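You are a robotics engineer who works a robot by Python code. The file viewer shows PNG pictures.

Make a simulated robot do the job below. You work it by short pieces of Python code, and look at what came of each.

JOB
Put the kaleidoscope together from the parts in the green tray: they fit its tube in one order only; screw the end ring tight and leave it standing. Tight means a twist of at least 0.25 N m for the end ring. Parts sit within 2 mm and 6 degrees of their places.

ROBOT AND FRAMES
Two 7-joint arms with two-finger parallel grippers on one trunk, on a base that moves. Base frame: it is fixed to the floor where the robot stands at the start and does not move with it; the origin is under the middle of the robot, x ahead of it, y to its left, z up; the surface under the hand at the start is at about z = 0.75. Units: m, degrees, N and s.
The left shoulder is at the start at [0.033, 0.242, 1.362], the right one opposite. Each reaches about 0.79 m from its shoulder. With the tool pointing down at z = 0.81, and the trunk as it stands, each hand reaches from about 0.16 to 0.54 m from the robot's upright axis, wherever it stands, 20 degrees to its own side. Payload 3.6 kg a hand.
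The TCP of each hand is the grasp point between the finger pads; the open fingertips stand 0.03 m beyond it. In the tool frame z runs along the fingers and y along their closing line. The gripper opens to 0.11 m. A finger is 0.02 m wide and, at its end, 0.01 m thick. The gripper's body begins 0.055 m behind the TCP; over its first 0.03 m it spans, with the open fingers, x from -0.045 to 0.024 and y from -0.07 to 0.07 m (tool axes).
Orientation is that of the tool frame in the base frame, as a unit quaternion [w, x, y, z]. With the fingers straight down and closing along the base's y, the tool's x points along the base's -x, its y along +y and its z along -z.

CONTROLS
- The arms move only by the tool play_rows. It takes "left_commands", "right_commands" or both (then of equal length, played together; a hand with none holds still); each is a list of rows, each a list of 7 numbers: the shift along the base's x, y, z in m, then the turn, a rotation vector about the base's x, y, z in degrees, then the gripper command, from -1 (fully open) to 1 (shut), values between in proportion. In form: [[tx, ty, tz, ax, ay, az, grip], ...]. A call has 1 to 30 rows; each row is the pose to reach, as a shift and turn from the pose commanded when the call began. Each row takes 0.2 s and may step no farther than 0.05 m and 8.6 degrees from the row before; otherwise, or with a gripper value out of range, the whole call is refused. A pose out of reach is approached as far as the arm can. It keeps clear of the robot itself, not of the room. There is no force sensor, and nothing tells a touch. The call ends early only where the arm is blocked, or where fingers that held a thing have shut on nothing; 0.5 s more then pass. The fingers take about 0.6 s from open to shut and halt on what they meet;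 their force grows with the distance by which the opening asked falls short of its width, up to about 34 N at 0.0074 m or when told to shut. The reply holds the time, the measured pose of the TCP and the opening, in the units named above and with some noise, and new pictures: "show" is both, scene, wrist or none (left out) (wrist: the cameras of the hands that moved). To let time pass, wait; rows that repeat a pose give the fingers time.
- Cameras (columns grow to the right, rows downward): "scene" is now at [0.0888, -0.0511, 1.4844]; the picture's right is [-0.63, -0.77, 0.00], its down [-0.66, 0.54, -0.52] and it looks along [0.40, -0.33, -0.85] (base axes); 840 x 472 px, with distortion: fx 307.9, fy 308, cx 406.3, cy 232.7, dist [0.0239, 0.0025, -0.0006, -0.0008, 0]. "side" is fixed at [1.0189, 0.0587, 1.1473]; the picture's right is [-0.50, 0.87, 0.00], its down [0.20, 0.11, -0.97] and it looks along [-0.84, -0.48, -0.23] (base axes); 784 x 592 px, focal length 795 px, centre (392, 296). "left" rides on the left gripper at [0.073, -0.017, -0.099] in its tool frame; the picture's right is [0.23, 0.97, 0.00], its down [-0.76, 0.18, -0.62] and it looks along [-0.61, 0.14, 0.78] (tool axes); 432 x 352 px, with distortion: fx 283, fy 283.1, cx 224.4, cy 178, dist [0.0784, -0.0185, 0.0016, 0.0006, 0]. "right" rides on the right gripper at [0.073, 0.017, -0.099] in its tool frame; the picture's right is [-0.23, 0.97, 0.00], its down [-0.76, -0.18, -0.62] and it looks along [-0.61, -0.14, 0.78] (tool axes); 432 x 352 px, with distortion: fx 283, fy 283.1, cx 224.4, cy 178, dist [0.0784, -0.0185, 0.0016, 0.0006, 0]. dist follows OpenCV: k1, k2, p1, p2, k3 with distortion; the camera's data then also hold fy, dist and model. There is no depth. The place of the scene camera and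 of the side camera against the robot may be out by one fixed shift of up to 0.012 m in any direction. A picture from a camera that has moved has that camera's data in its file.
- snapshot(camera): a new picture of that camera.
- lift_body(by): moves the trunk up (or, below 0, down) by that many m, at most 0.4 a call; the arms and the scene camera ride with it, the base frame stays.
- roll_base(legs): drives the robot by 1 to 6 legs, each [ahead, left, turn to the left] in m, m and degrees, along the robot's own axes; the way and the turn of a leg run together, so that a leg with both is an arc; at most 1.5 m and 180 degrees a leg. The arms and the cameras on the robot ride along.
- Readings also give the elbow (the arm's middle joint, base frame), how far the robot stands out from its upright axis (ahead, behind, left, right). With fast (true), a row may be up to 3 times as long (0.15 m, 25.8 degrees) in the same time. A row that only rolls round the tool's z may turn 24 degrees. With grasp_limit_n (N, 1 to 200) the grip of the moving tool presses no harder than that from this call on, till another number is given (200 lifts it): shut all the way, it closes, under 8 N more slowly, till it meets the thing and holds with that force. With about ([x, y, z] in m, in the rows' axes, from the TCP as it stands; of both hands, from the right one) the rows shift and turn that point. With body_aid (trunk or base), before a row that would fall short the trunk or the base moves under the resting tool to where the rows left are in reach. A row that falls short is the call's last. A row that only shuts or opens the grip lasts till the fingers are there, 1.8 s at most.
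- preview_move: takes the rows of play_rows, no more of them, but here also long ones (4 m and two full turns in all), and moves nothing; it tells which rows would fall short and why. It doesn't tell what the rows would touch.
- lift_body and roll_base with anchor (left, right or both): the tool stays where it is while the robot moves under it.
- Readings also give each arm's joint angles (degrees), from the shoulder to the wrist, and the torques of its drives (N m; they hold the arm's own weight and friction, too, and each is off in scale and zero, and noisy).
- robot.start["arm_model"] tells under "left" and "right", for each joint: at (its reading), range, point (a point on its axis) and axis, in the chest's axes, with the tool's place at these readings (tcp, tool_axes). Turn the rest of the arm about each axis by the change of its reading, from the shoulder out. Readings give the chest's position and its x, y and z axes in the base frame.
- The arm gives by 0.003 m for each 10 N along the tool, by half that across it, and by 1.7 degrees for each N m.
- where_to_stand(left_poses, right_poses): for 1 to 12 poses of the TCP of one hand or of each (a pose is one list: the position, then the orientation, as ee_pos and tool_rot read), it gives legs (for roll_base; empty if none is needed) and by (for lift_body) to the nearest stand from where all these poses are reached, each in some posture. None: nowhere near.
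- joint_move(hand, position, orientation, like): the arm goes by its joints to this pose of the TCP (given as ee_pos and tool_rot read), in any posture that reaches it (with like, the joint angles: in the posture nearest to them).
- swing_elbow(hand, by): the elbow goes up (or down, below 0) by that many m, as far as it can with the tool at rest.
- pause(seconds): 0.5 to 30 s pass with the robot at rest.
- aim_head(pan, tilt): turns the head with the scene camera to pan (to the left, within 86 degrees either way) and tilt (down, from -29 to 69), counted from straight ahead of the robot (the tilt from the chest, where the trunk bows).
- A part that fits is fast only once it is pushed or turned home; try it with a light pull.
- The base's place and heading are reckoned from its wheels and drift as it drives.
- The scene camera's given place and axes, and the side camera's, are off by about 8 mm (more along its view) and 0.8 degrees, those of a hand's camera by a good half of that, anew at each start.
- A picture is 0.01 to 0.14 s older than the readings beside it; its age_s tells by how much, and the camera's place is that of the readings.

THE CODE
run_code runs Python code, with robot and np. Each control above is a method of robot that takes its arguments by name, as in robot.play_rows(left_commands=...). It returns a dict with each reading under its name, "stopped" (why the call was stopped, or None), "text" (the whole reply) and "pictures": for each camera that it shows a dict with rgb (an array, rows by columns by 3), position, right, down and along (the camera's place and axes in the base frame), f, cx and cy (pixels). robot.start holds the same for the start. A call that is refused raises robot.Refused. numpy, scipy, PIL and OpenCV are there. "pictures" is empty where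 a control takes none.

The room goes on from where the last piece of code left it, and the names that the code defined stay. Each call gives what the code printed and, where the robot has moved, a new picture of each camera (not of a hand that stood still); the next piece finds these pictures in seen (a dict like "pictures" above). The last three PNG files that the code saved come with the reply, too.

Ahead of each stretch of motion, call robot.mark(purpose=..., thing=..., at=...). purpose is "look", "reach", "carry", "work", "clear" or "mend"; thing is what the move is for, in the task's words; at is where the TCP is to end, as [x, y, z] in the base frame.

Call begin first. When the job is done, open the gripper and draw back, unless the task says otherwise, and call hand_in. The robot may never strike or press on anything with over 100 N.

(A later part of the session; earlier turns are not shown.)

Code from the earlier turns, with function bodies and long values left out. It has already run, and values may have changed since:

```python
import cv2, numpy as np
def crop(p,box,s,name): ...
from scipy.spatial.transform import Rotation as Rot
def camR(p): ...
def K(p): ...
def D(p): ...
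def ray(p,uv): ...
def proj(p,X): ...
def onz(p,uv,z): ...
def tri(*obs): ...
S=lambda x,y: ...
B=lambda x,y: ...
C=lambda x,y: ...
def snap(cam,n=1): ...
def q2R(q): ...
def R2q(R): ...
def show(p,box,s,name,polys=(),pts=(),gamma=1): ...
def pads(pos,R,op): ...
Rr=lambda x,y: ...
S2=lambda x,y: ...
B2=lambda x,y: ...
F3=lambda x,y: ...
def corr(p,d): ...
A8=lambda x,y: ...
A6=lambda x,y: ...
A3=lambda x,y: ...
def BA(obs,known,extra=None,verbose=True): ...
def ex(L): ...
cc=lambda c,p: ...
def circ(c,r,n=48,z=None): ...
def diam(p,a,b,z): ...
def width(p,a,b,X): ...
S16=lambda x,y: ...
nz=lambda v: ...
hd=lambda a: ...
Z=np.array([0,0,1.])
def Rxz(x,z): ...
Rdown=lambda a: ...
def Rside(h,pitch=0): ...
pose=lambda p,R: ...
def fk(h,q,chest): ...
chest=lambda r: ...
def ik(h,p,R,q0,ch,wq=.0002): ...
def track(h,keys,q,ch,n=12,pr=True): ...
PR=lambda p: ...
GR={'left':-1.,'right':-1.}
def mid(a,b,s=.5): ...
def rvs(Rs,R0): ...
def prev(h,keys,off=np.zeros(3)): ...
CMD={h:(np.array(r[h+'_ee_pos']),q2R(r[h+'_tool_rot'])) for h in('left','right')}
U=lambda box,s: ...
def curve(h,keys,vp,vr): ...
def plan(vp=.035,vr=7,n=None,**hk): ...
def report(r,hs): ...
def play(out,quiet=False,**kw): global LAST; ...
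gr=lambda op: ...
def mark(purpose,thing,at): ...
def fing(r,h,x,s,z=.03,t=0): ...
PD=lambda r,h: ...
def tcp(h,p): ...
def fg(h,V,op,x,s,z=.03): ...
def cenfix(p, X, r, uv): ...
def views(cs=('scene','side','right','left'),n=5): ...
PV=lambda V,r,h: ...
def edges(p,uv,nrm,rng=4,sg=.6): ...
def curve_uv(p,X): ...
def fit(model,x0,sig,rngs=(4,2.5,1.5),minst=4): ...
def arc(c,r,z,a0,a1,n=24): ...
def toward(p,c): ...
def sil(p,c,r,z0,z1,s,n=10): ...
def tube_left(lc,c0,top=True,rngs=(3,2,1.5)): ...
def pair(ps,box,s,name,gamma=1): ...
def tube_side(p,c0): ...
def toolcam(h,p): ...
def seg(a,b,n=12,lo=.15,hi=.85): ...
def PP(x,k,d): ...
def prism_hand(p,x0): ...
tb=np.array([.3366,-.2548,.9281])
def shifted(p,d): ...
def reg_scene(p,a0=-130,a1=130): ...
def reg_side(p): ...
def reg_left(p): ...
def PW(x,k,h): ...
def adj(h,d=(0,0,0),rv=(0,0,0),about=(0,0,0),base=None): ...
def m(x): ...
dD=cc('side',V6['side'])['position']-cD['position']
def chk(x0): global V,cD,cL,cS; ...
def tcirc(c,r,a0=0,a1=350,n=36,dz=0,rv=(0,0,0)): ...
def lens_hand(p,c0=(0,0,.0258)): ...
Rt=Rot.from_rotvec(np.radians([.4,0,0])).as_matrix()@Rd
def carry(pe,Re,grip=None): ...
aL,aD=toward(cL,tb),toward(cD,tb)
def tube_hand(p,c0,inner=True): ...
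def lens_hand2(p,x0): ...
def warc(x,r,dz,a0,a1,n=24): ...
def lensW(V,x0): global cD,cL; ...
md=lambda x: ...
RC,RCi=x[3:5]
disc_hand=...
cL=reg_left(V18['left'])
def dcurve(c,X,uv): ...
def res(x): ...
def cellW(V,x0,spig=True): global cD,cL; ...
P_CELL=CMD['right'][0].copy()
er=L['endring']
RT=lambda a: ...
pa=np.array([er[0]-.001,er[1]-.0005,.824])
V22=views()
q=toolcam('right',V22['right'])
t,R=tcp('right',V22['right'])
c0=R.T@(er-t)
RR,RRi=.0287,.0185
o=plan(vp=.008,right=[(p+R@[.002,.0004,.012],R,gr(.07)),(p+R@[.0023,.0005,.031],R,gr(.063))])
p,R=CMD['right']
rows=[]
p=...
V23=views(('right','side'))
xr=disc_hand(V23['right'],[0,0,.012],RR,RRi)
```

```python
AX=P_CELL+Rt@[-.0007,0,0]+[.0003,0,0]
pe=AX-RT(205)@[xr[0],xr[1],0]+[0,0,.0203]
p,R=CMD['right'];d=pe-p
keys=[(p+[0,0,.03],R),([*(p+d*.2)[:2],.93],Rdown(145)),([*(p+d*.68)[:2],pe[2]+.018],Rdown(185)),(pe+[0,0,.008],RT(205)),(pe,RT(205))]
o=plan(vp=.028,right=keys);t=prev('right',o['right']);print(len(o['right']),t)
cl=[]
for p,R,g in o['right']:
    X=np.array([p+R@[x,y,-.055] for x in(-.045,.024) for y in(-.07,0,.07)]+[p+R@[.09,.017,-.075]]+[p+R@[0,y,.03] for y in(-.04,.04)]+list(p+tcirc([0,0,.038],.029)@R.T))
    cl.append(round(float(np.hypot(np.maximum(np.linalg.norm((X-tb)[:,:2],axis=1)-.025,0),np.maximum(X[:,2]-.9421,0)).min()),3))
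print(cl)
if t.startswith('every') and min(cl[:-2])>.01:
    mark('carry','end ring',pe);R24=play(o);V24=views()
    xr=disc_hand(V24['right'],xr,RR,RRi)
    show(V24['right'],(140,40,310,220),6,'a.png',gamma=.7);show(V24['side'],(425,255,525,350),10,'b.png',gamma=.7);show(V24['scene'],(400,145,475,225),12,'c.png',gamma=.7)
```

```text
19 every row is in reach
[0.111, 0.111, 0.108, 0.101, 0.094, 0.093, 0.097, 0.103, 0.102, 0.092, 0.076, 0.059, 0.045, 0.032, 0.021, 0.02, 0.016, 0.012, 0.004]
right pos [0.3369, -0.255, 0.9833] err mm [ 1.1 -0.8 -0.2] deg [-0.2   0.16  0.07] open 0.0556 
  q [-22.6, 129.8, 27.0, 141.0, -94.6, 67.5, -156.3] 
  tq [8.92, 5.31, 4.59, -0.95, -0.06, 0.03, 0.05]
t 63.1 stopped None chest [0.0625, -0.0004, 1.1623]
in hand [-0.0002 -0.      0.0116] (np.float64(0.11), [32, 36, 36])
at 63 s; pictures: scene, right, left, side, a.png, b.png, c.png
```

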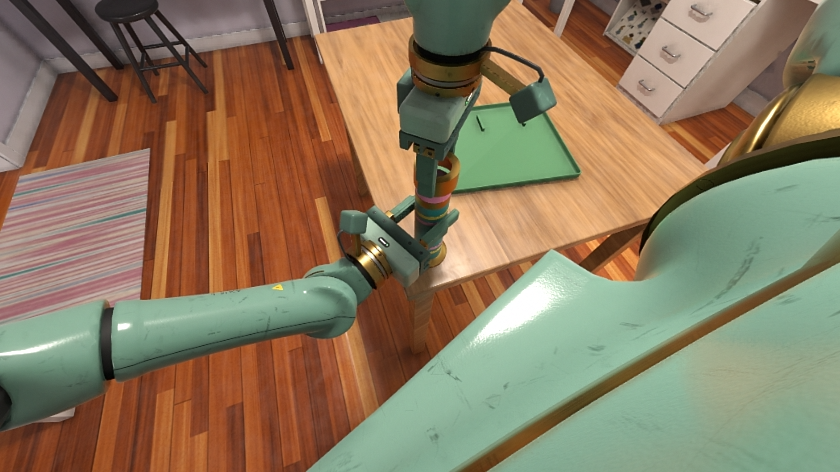

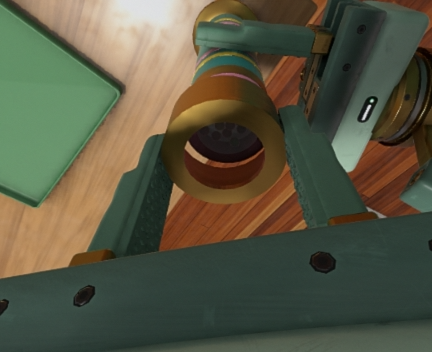

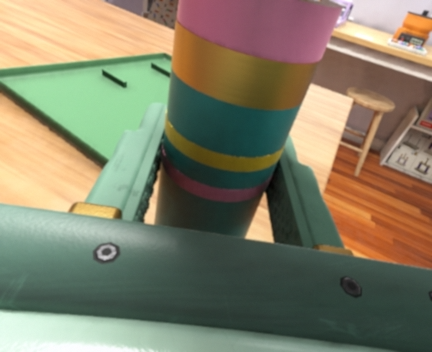

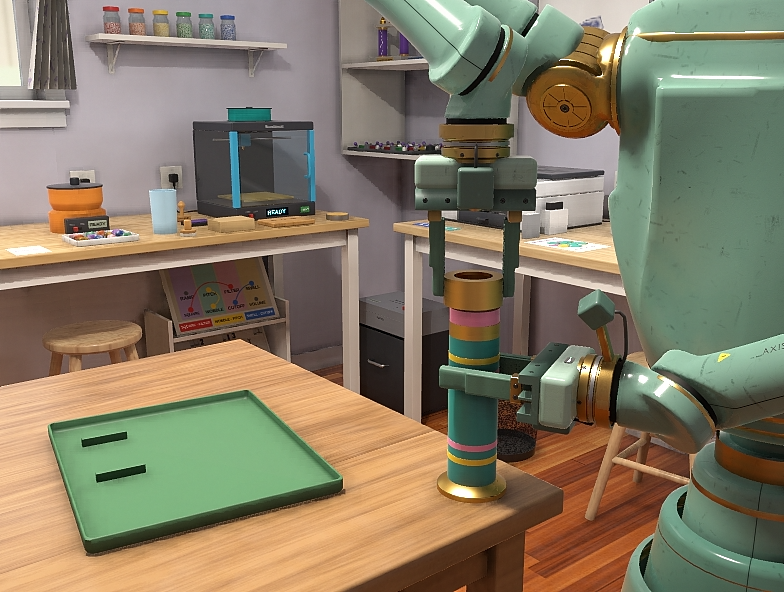

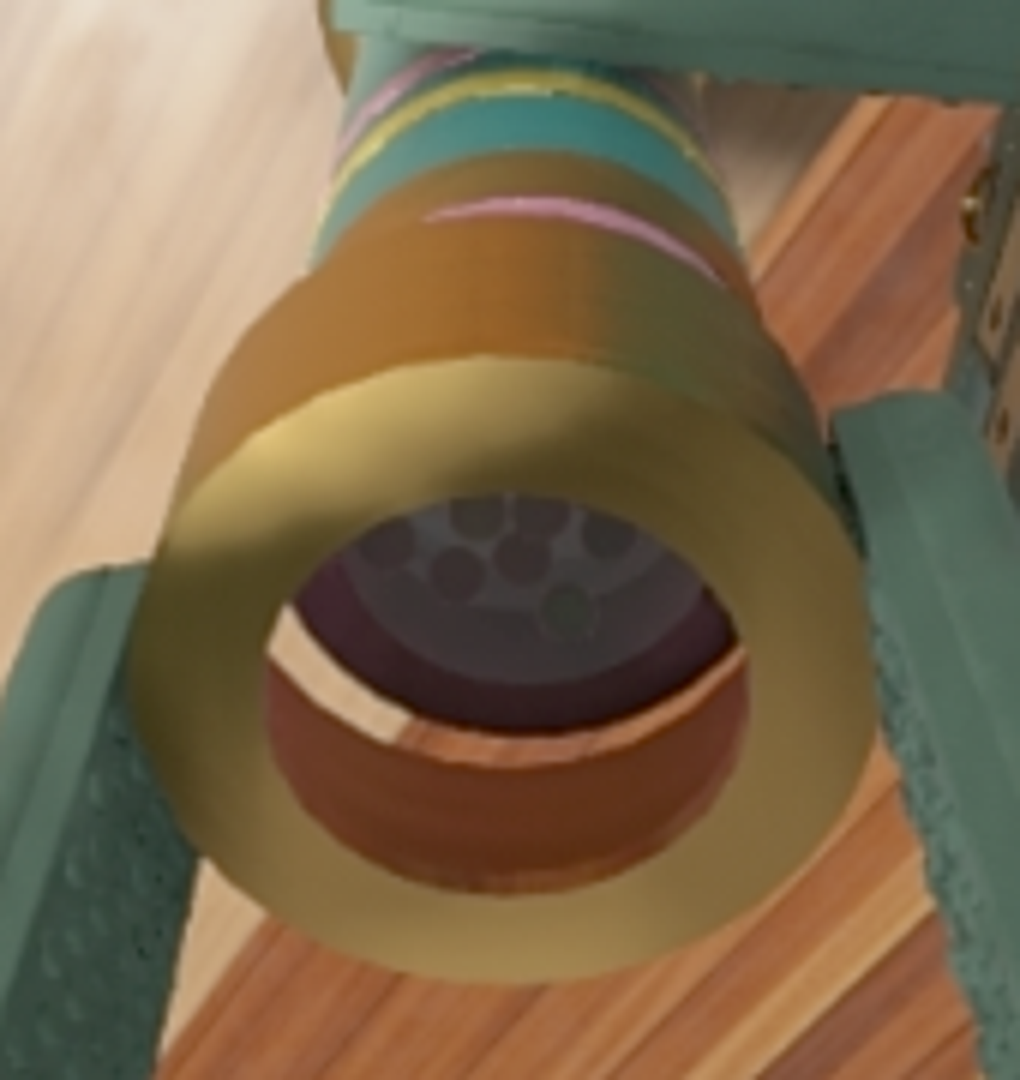

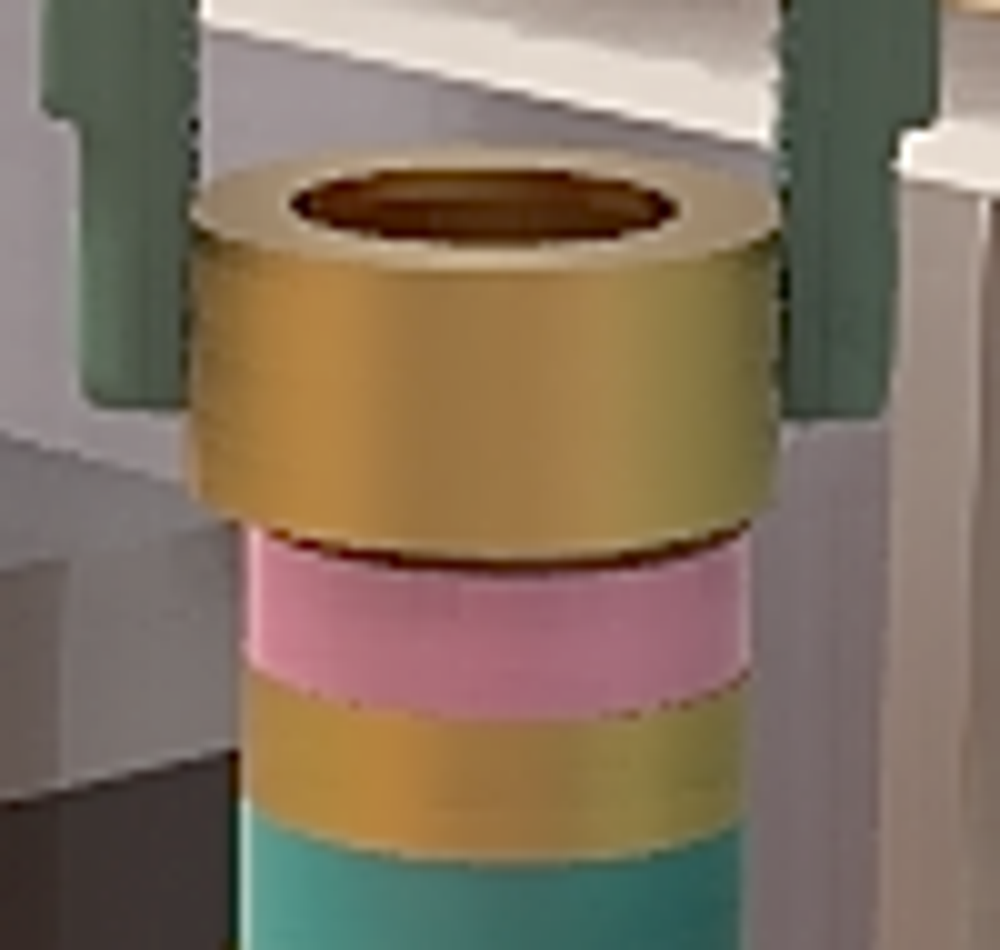

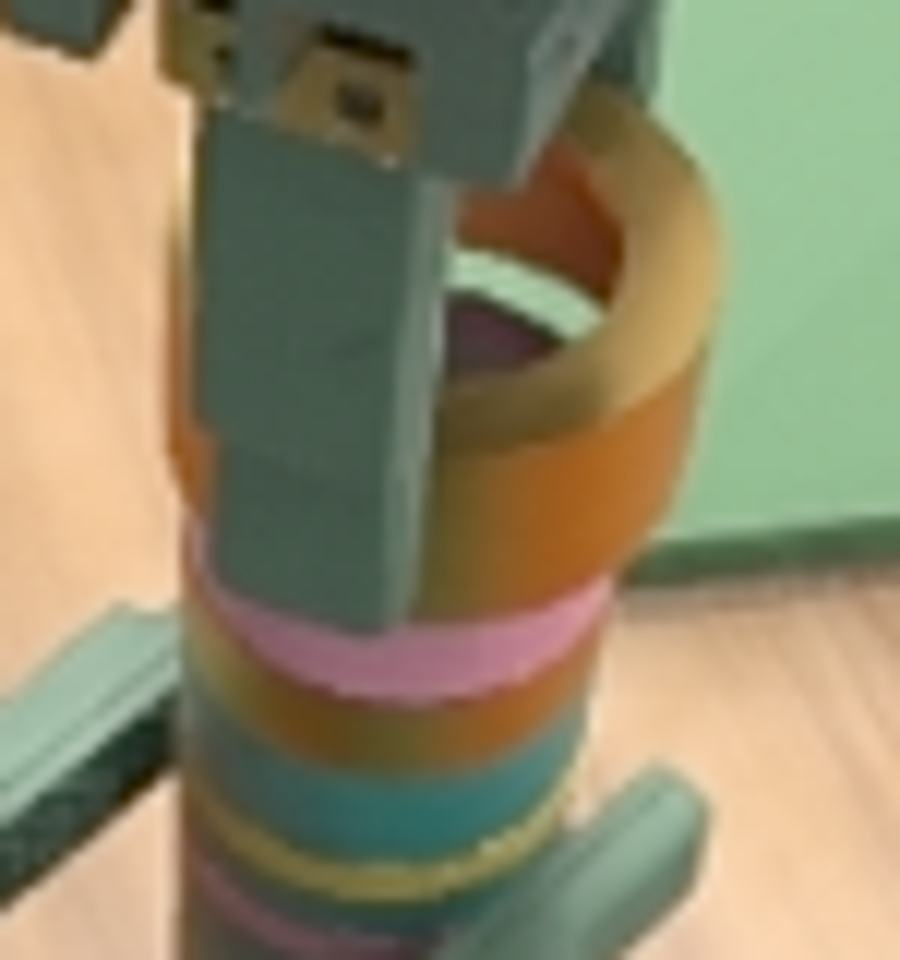

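```python
latD=hd(aD+90)
def ring_side(p,x0):
    cD=shifted(cc('side',p),dD)
    def md(x):
        c=tb+latD*x[0]+Z*x[1]
        return [(cD,arc(c,RRi,c[2]+x[2],0,350,36)),(cD,arc(c,RR,c[2],aD-80,aD+80,30)),(cD,sil(cD,c,RR,c[2]+.001,c[2]+.007,1)),(cD,sil(cD,c,RR,c[2]+.001,c[2]+.007,-1))]
    x,i=fit(md,x0,np.array([.002,.002,.001]),rngs=(2,1.5,1));print('side: lateral, bottom, height',x*1e3,i);return x
xs=ring_side(V24['side'],[-.0012,.0165,.0265])
q=toolcam('right',V24['right']);zb=xr[2]+xs[2]
m=lambda x:[(q,tcirc(x,RC,115,235,dz=-.014)),(q,tcirc(x,.025,-50,50,dz=.0144)),(q,tcirc([xr[0],xr[1],zb],x[3],120,235))]
x,i=fit(m,[0,.0012,zb+xs[1],.0257],np.array([.002,.002,.00005,.001]),rngs=(2.5,1.5,1));print(x*1e3,i,'ring-tube',RT(205)@([xr[0],xr[1],zb]-x[:3])*1e3)
show(q,(140,40,310,220),6,'a.png',[a[1] for a in m(x)],gamma=.7)
```

```text
side: lateral, bottom, height [-1.7683 16.9137 27.6922] (np.float64(0.12), [36, 30, 10, 10])
[-2.4098  1.4481 57.9284 25.9002] (np.float64(0.09), [31, 36, 32]) ring-tube [-1.4009 -2.3873 18.6011]
at 63 s; pictures: a.png
```

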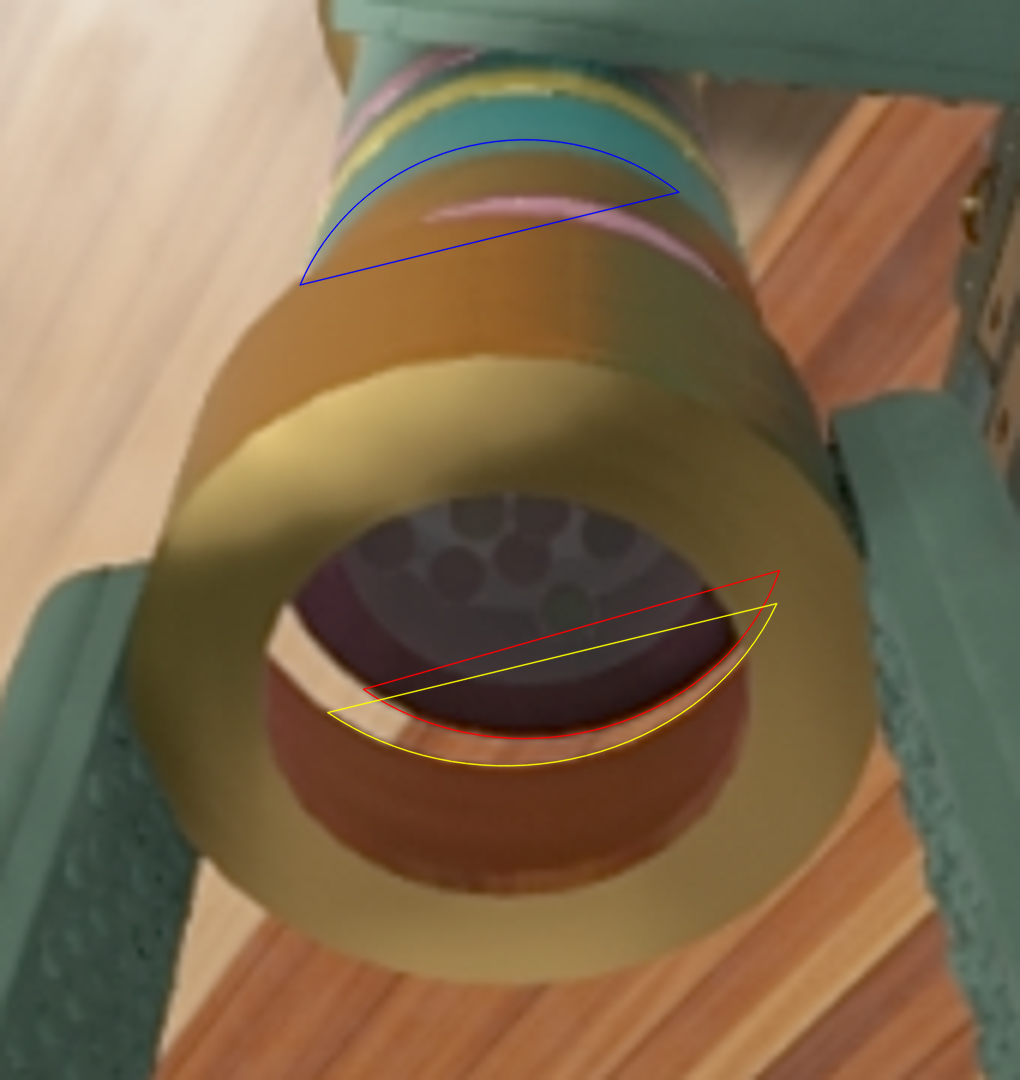

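```python
zt=zb+xs[1]
for nm,m in(('cell',lambda x:[(q,tcirc([x[0],x[1],zt],RC,135,225,dz=-.014))]),('band',lambda x:[(q,tcirc([x[0],x[1],zt],.025,-40,50,dz=.0144))]),('rim',lambda x:[(q,tcirc([x[0],x[1],zt],.0246,-5,50))])):
    print(nm,fit(m,[-.001,.0017],np.array([.002,.001]),rngs=(2,1.5,1)))
cS=cc('scene',V24['scene']);aS=toward(cS,tb);latS=hd(aS+90)
for nm,r,z0,z1 in(('tube',.025,.897,.912),('collar',.025,.914,.927),('ring',RR,.948,.97)):
    x,i=fit(lambda x:[(cS,sil(cS,tb+latS*x[0],x[1],z0,z1,s,14)) for s in(-1,1)],[0,r],np.array([.003,.001]),rngs=(2,1.5,1));print(nm,x*1e3,i)
print(latS,latD)
```

```text
cell (array([-0.0012,  0.0019]), (np.float64(0.1), [36]))
band (array([-0.0024,  0.0015]), (np.float64(0.03), [36]))
rim (array([-0.0017,  0.0016]), (np.float64(0.09), [36]))
tube [-0.6641 24.6046] (np.float64(0.09), [14, 14])
collar [-0.5662 24.796 ] (np.float64(0.04), [14, 14])
ring [ 1.1508 28.486 ] (np.float64(0.01), [14, 14])
[-0.7259 -0.6878  0.    ] [-0.4094  0.9124  0.    ]
at 63 s; pictures: none, as the robot has not moved
```

```python
k1=adj('right',[.0002,.0015,-.0015]);k2=adj('right',[.0002,.0016,-.0145]);mark('carry','end ring',k2[0])
R25=play(plan(n=7,right=[k1,k2]));V25=views(('side','left','right'))
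cL0=cL
def asL(p): q=dict(cL0);q['rgb']=p['rgb'];return q
def ringW(V,x0,lspan=(-60,60),name='a.png'):
    cL=asL(V['left']);cD=shifted(cc('side',V['side']),dD)
    def md(x):
        X=x[:5];c=tb+x[:3]
        return [(cL,warc(X,x[5],0,aL+lspan[0],aL+lspan[1],40)),(cL,sil(cL,c,x[5],c[2]+.0005,c[2]+.004,-1,10)),(cL,sil(cL,c,x[5],c[2]+.0005,c[2]+.004,1,10)),
          (cD,warc(X,RRi,x[6],0,350,36)),(cD,warc(X,x[5],0,aD-80,aD+80,30)),(cD,sil(cD,c,x[5],c[2]+.001,c[2]+.007,1)),(cD,sil(cD,c,x[5],c[2]+.001,c[2]+.007,-1))]
    x,i=fit(md,x0,np.array([.002,.002,.002,.01,.01,.0003,.001]),rngs=(3.5,2,1.2));print('ring',x[:3]*1e3,np.degrees(x[3:5]),x[5:]*1e3,i)
    show(cL,(150,0,350,130),5,name,[a[1] for a in md(x) if a[0] is cL],gamma=.7);show(cD,(435,275,515,350),12,'b.png',[a[1] for a in md(x) if a[0] is cD],gamma=.7);return x
xR=ringW(V25,[0,0,.0024,.006,0,RR,.0275]);disc_hand(V25['right'],xr,RR,RRi)
```

```text
right pos [0.3372, -0.2518, 0.9685] err mm [ 1.2  0.8 -0.5] deg [-0.2   0.16  0.07] open 0.0556 
  q [-25.9, 131.0, 27.1, 141.1, -97.1, 64.9, -152.8] 
  tq [9.33, 5.19, 4.69, -0.82, -0.01, -0.04, 0.02]
t 64.6 stopped None chest [0.0625, -0.0004, 1.1623]
ring [-0.3631  1.903   2.6448] [0.6023 0.4112] [29.0206 27.4714] (np.float64(0.16), [40, 2, 10, 36, 30, 10, 10])
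in hand [-0.0002  0.      0.0116] (np.float64(0.1), [32, 36, 36])
at 65 s; pictures: scene, right, left, side, a.png, b.png
```

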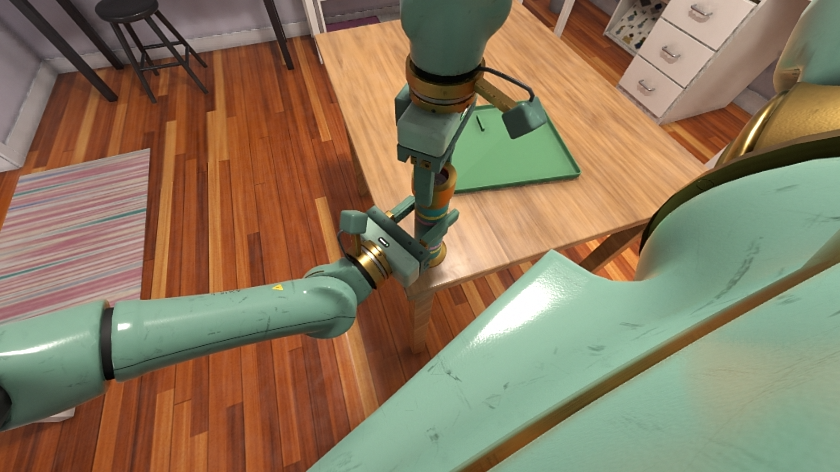

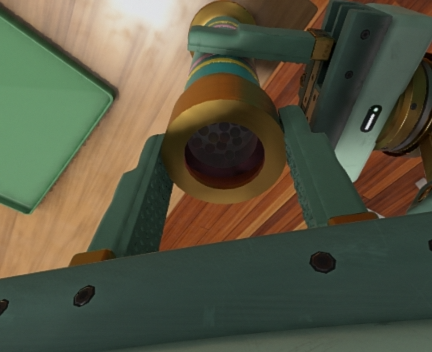

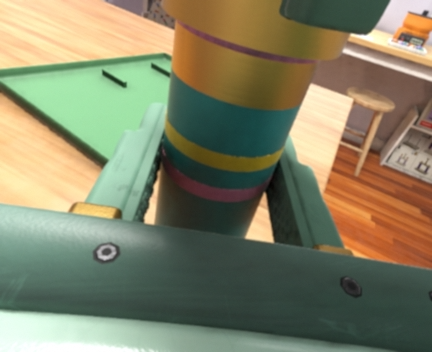

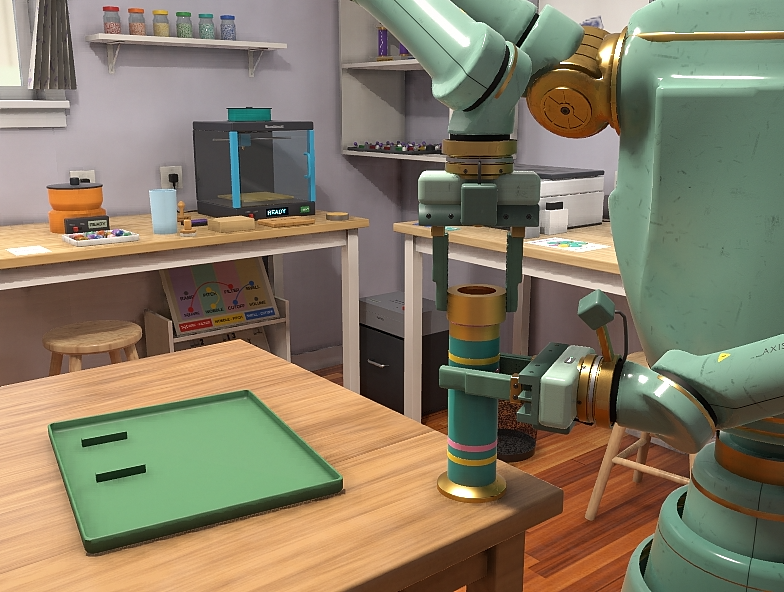

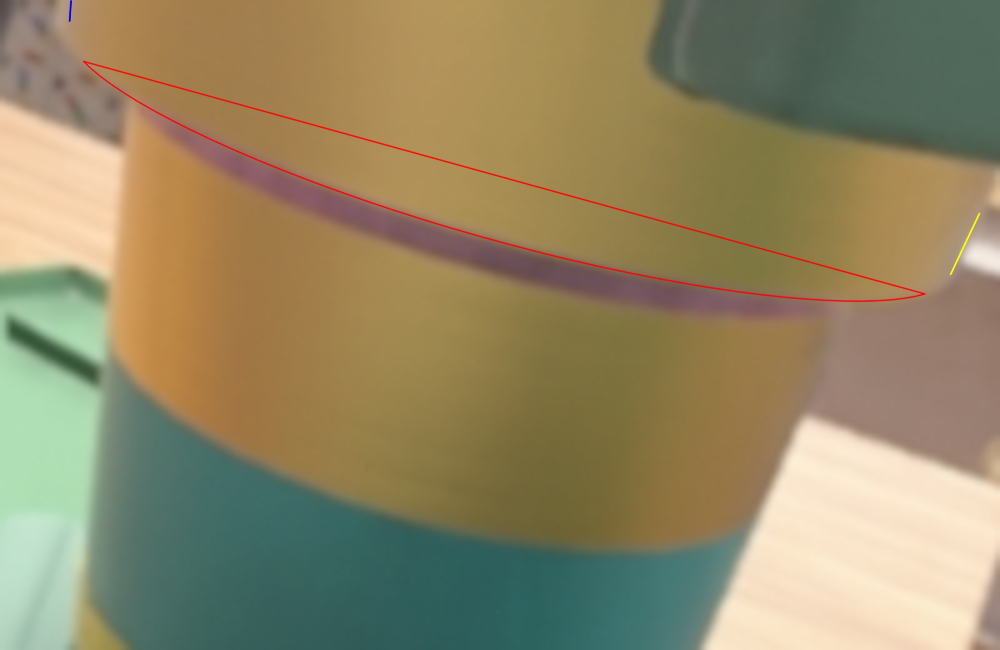

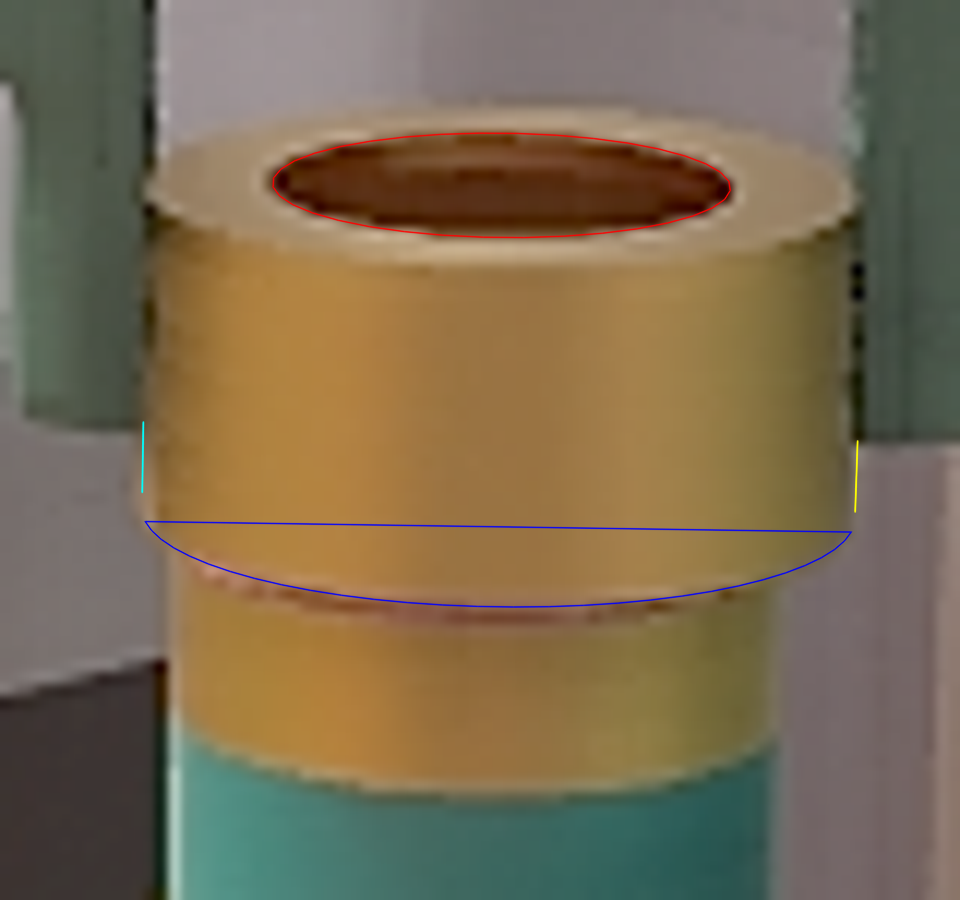

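```python
k1=adj('right',[.0002,-.0013,-.0012]);k2=adj('right',[.0002,-.0013,-.0046]);mark('carry','end ring',k2[0])
R26=play(plan(n=5,right=[k1,k2]));V26=views(('side','left','right'))
xR=ringW(V26,[0,0,-.0015,.006,0,.029,.0275]);disc_hand(V26['right'],xr,RR,RRi)
```

```text
right pos [0.3379, -0.2529, 0.9633] err mm [ 1.7  1.  -1.1] deg [-0.2   0.16  0.07] open 0.0556 
  q [-26.7, 130.8, 26.3, 140.9, -98.1, 64.2, -152.5] 
  tq [9.01, 5.66, 4.65, -0.53, -0.05, -0.03, 0.04]
t 65.9 stopped None chest [0.0625, -0.0005, 1.1623]
ring [ 0.7727 -0.5257 -3.0014] [0.7325 0.1155] [28.816  27.6043] (np.float64(0.12), [31, 10, 10, 36, 30, 10, 10])
in hand [-0.0002  0.      0.0116] (np.float64(0.11), [32, 36, 36])
at 66 s; pictures: scene, right, side, a.png, b.png
```

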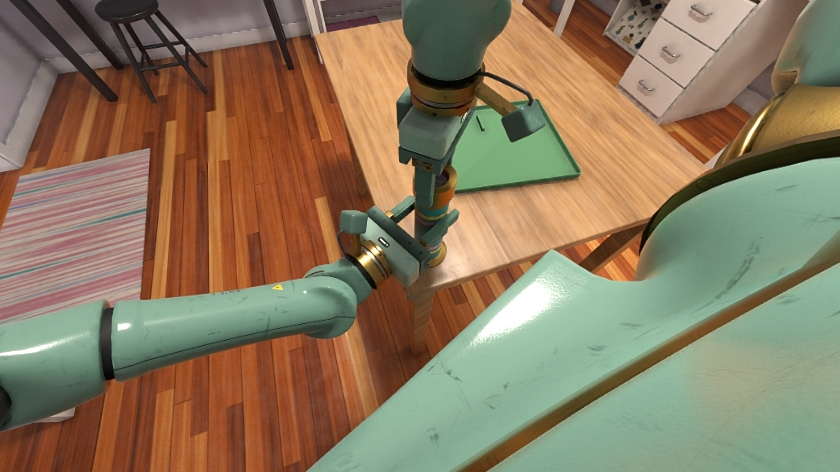

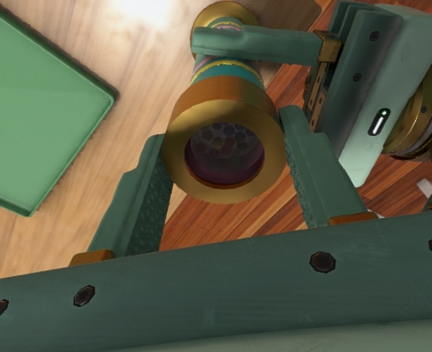

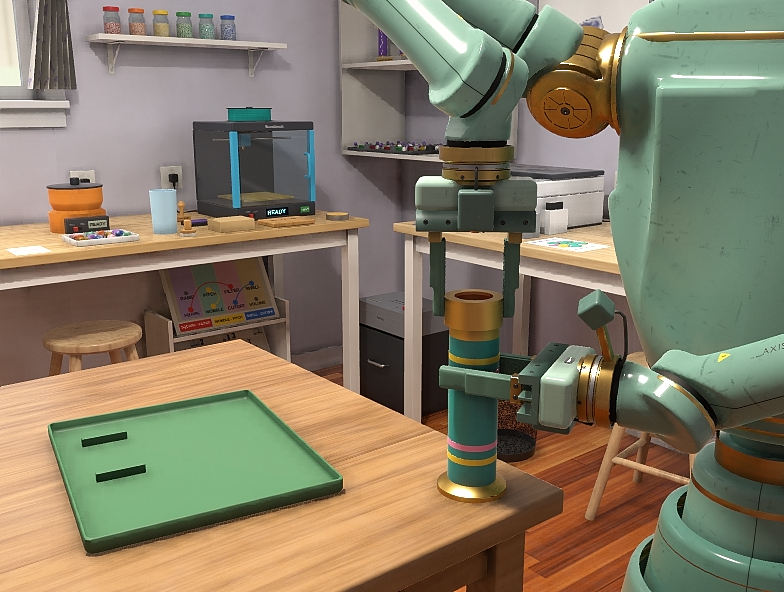

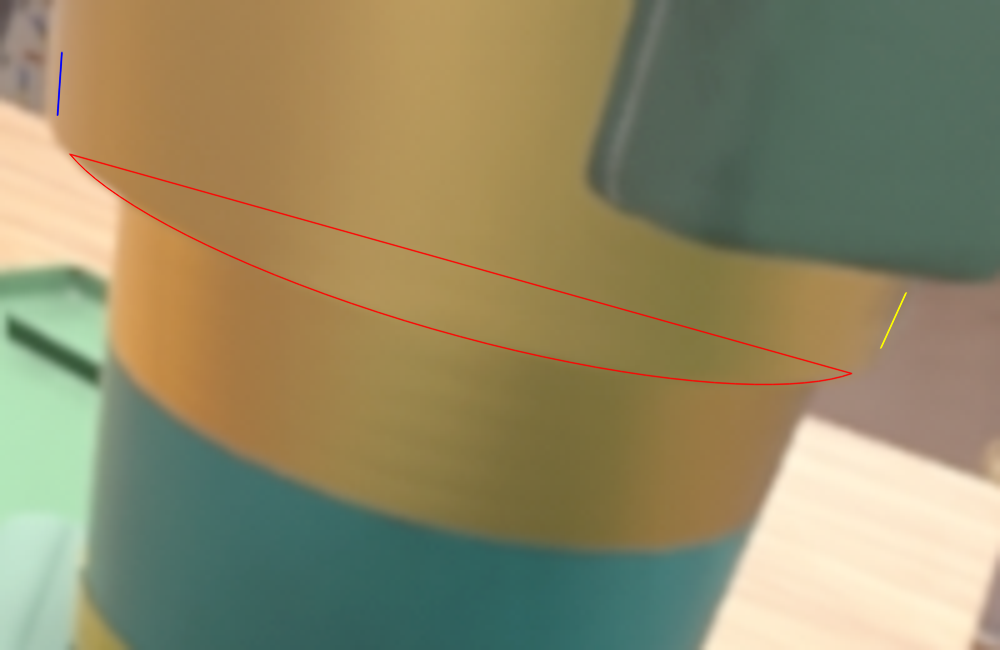

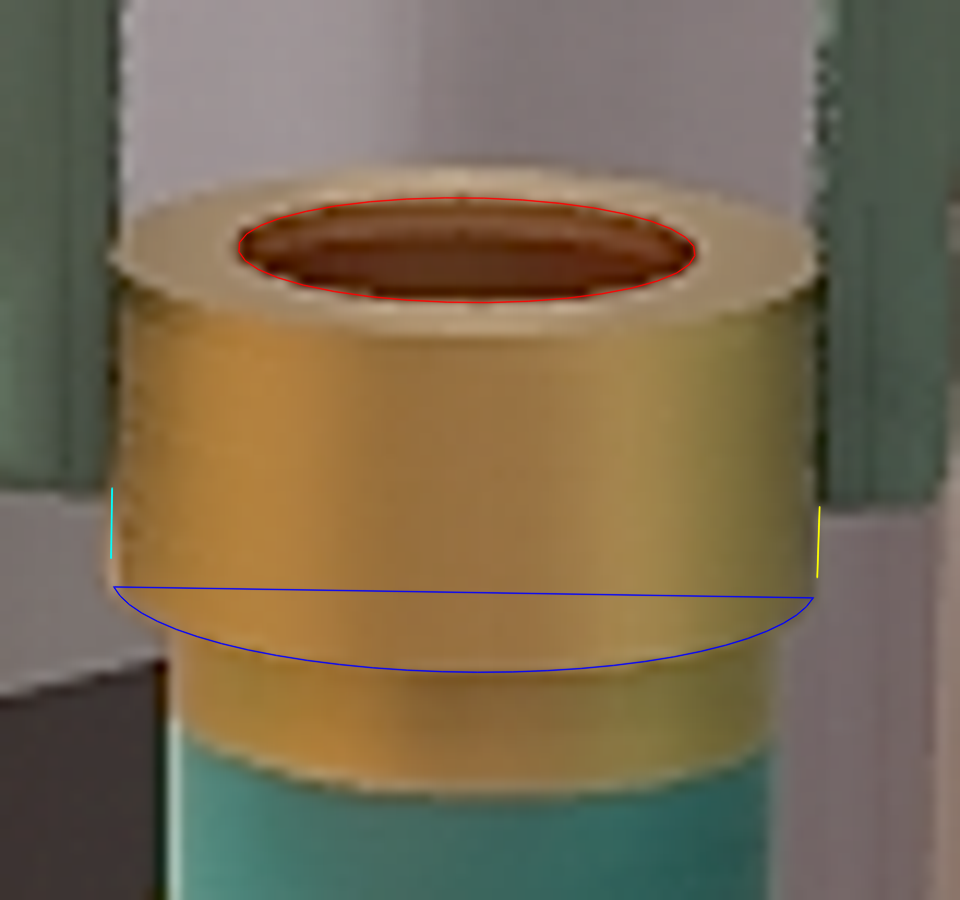

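```python
k=adj('right',[-.0002,0,-.003]);mark('carry','end ring',k[0])
R27=play(plan(n=3,right=[k]));V27=views(('side','left','right'))
xR=ringW(V27,[0,0,-.005,.006,0,.029,.0275]);disc_hand(V27['right'],xr,RR,RRi);print(CMD['right'][0],R27['left_joint torques'],R26['left_joint torques'])
```

```text
right pos [0.3366, -0.2537, 0.9604] err mm [ 0.6  0.2 -1. ] deg [0.02 0.21 0.07] open 0.0556 
  q [-27.8, 130.4, 27.0, 141.0, -99.3, 64.6, -151.9] 
  tq [8.93, 5.05, 5.06, -0.91, 0.01, -0.15, 0.01]
t 66.8 stopped None chest [0.0623, -0.0003, 1.1628]
ring [ 0.1859  0.2314 -5.9319] [ 0.3603 -0.0868] [29.2601 27.8568] (np.float64(0.13), [31, 10, 10, 36, 30, 10, 10])
in hand [-0.0002  0.      0.0116] (np.float64(0.11), [33, 36, 36])
[ 0.336  -0.2539  0.9614] [12.03, -2.94, 7.28, 2.25, -0.24, 0.6, 0.03] [12.53, -3.33, 8.03, 2.05, -0.55, 0.86, 0.1]
at 67 s; pictures: scene, left, side, a.png, b.png
```

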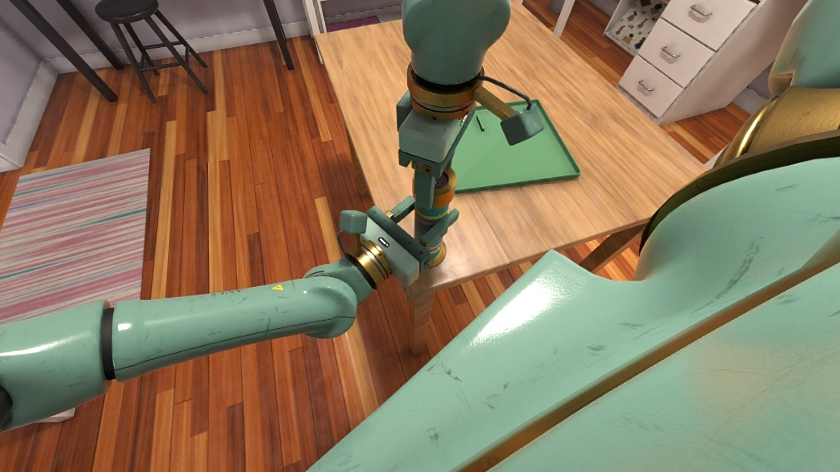

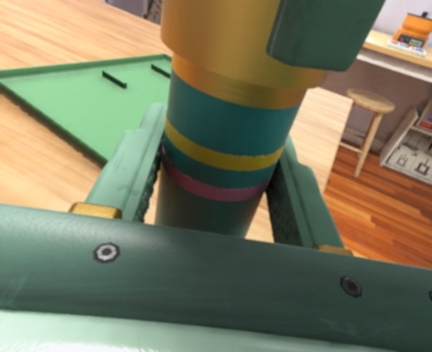

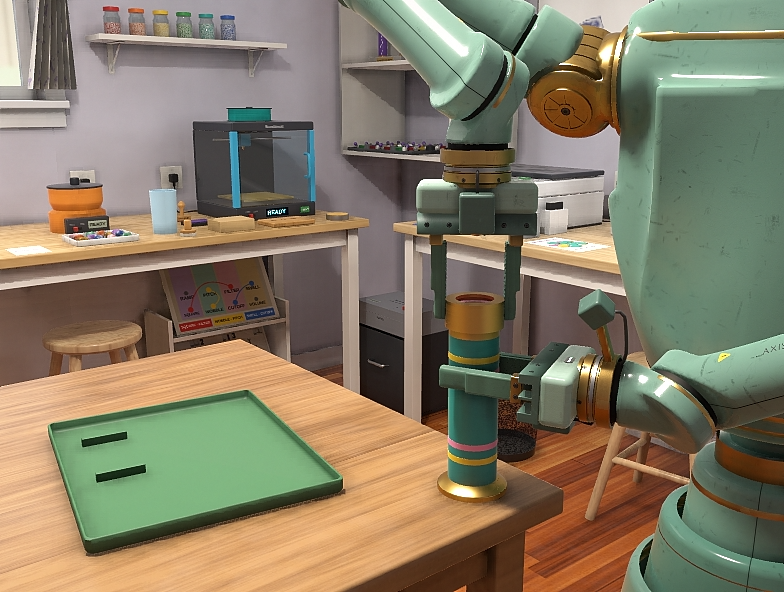

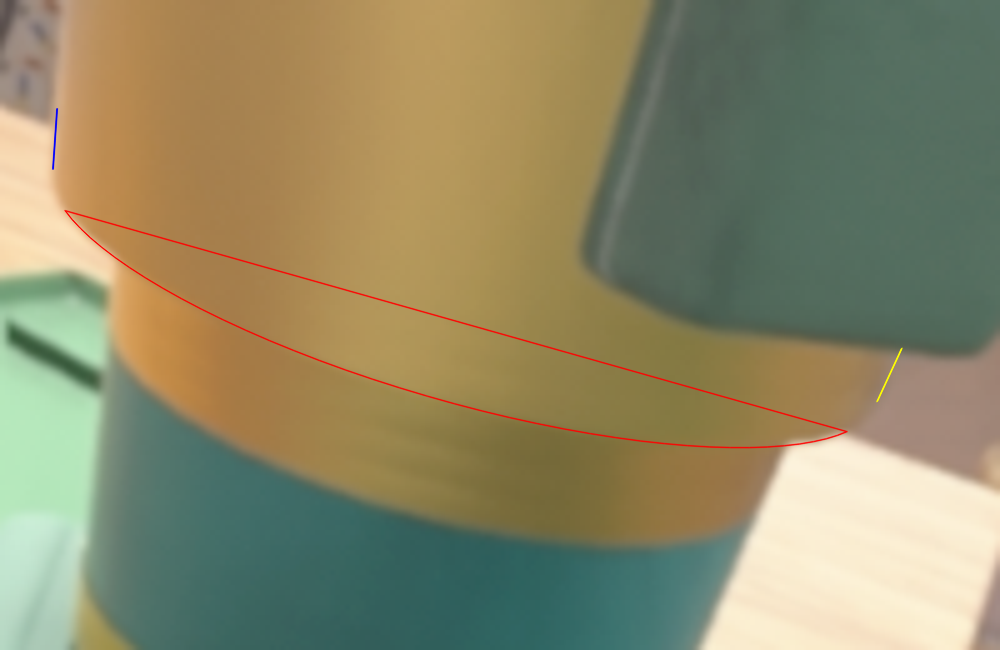

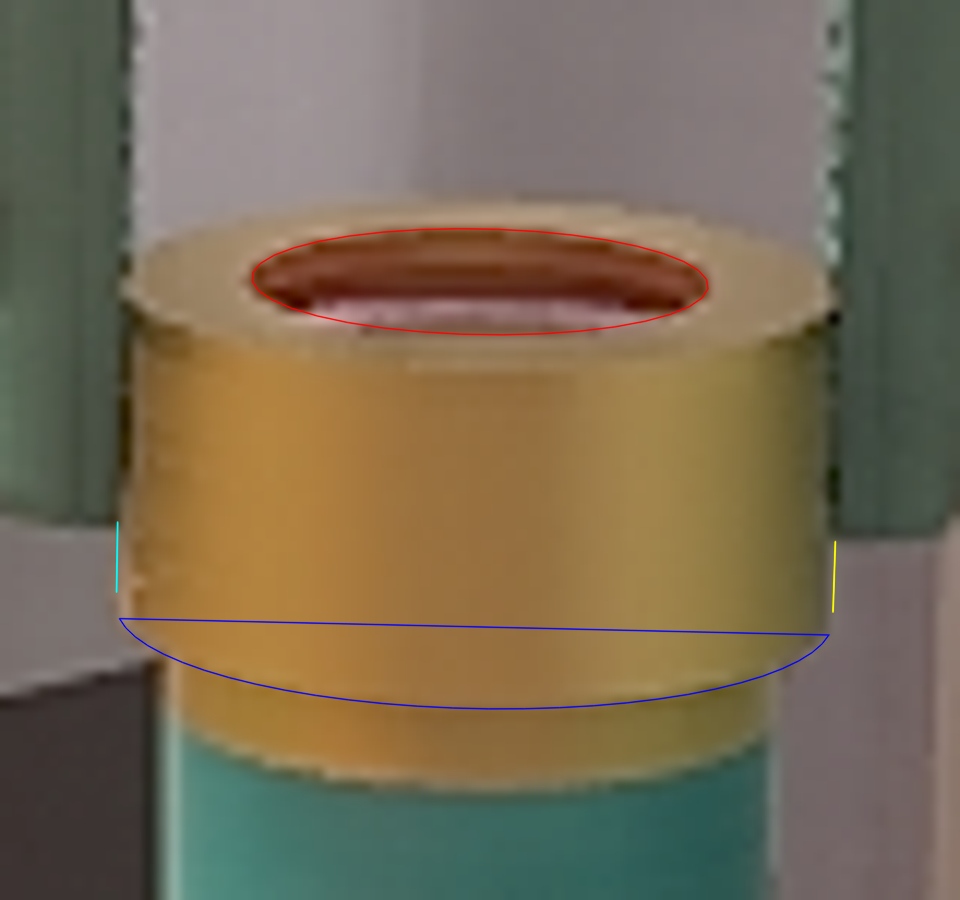

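```python
HD=205.
def screw(deg,dz,step=8,**kw):
    global HD
    n=max(int(np.ceil(abs(deg)/step)),1);p=CMD['right'][0]
    r=play({'right':[(p+Z*dz*(i+1)/n,RT(HD-deg*(i+1)/n),GR['right']) for i in range(n)]},**kw);HD-=deg
    print('left q',r['left_joint angles'],'tq',r['left_joint torques'],'rot',np.round(np.degrees(Rot.from_matrix(q2R(r['left_tool_rot'])@CMD['left'][1].T).as_rotvec()),2));return r
def top_side(p,z0):
    cD=shifted(cc('side',p),dD)
    xb,i1=fit(lambda x:[(cD,arc(tb+latD*x[0],.025,tb[2]-.0143+x[1],aD-60,aD+60))]+[(cD,sil(cD,tb+latD*x[0],.0247,.899,.912,s)) for s in(-1,1)],[0,0],np.array([.002,.002]),rngs=(2,1.2))
    x,i=fit(lambda x:[(cD,arc(tb+latD*x[0],RRi,tb[2]+x[1],0,350,36))],[0,z0],np.array([.002,.002]),rngs=(1.8,1.3,1));print('ring top',x*1e3,i,'tube',xb*1e3);return x
top_side(V27['side'],.022)
mark('work','end ring',CMD['right'][0]-[0,0,.005])
R28=screw(120,-.0018);V28=views(('side','left','right'),3)
top_side(V28['side'],.0205);disc_hand(V28['right'],xr,RR,RRi)
pair([V27['side'],V28['side']],(435,275,515,350),8,'a.png',gamma=.7);pair([V27['left'],V28['left']],(150,0,350,130),4,'b.png');pair([V27['right'],V28['right']],(150,60,300,210),5,'c.png',gamma=.6)
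```

```text
ring top [-0.0841 21.8107] (np.float64(0.09), [36]) tube [-0.2561  0.4406]
right pos [0.3361, -0.2549, 0.9604] err mm [ 0.1 -1.   0.8] deg [0.09 0.14 0.06] open 0.0556 
  q [-33.3, 124.8, 33.7, 141.1, -104.6, 72.2, -33.5] 
  tq [8.5, 4.78, 4.1, -0.03, 0.1, 0.23, 0.07]
t 70.2 stopped None chest [0.0605, -0.0011, 1.1644]
left q [77.5, -6.0, -123.4, 86.7, 92.7, 41.6, 137.3] tq [12.09, -2.77, 7.94, 1.97, -0.43, 1.12, 0.17] rot [ 0.06 -0.24  0.04]
ring top [ 0.4182 20.9939] (np.float64(0.11), [22]) tube [-0.2263  0.223 ]
in hand [-0.0004  0.      0.012 ] (np.float64(0.1), [33, 36, 36])
at 70 s; pictures: scene, right, left, side, a.png, b.png, c.png
```

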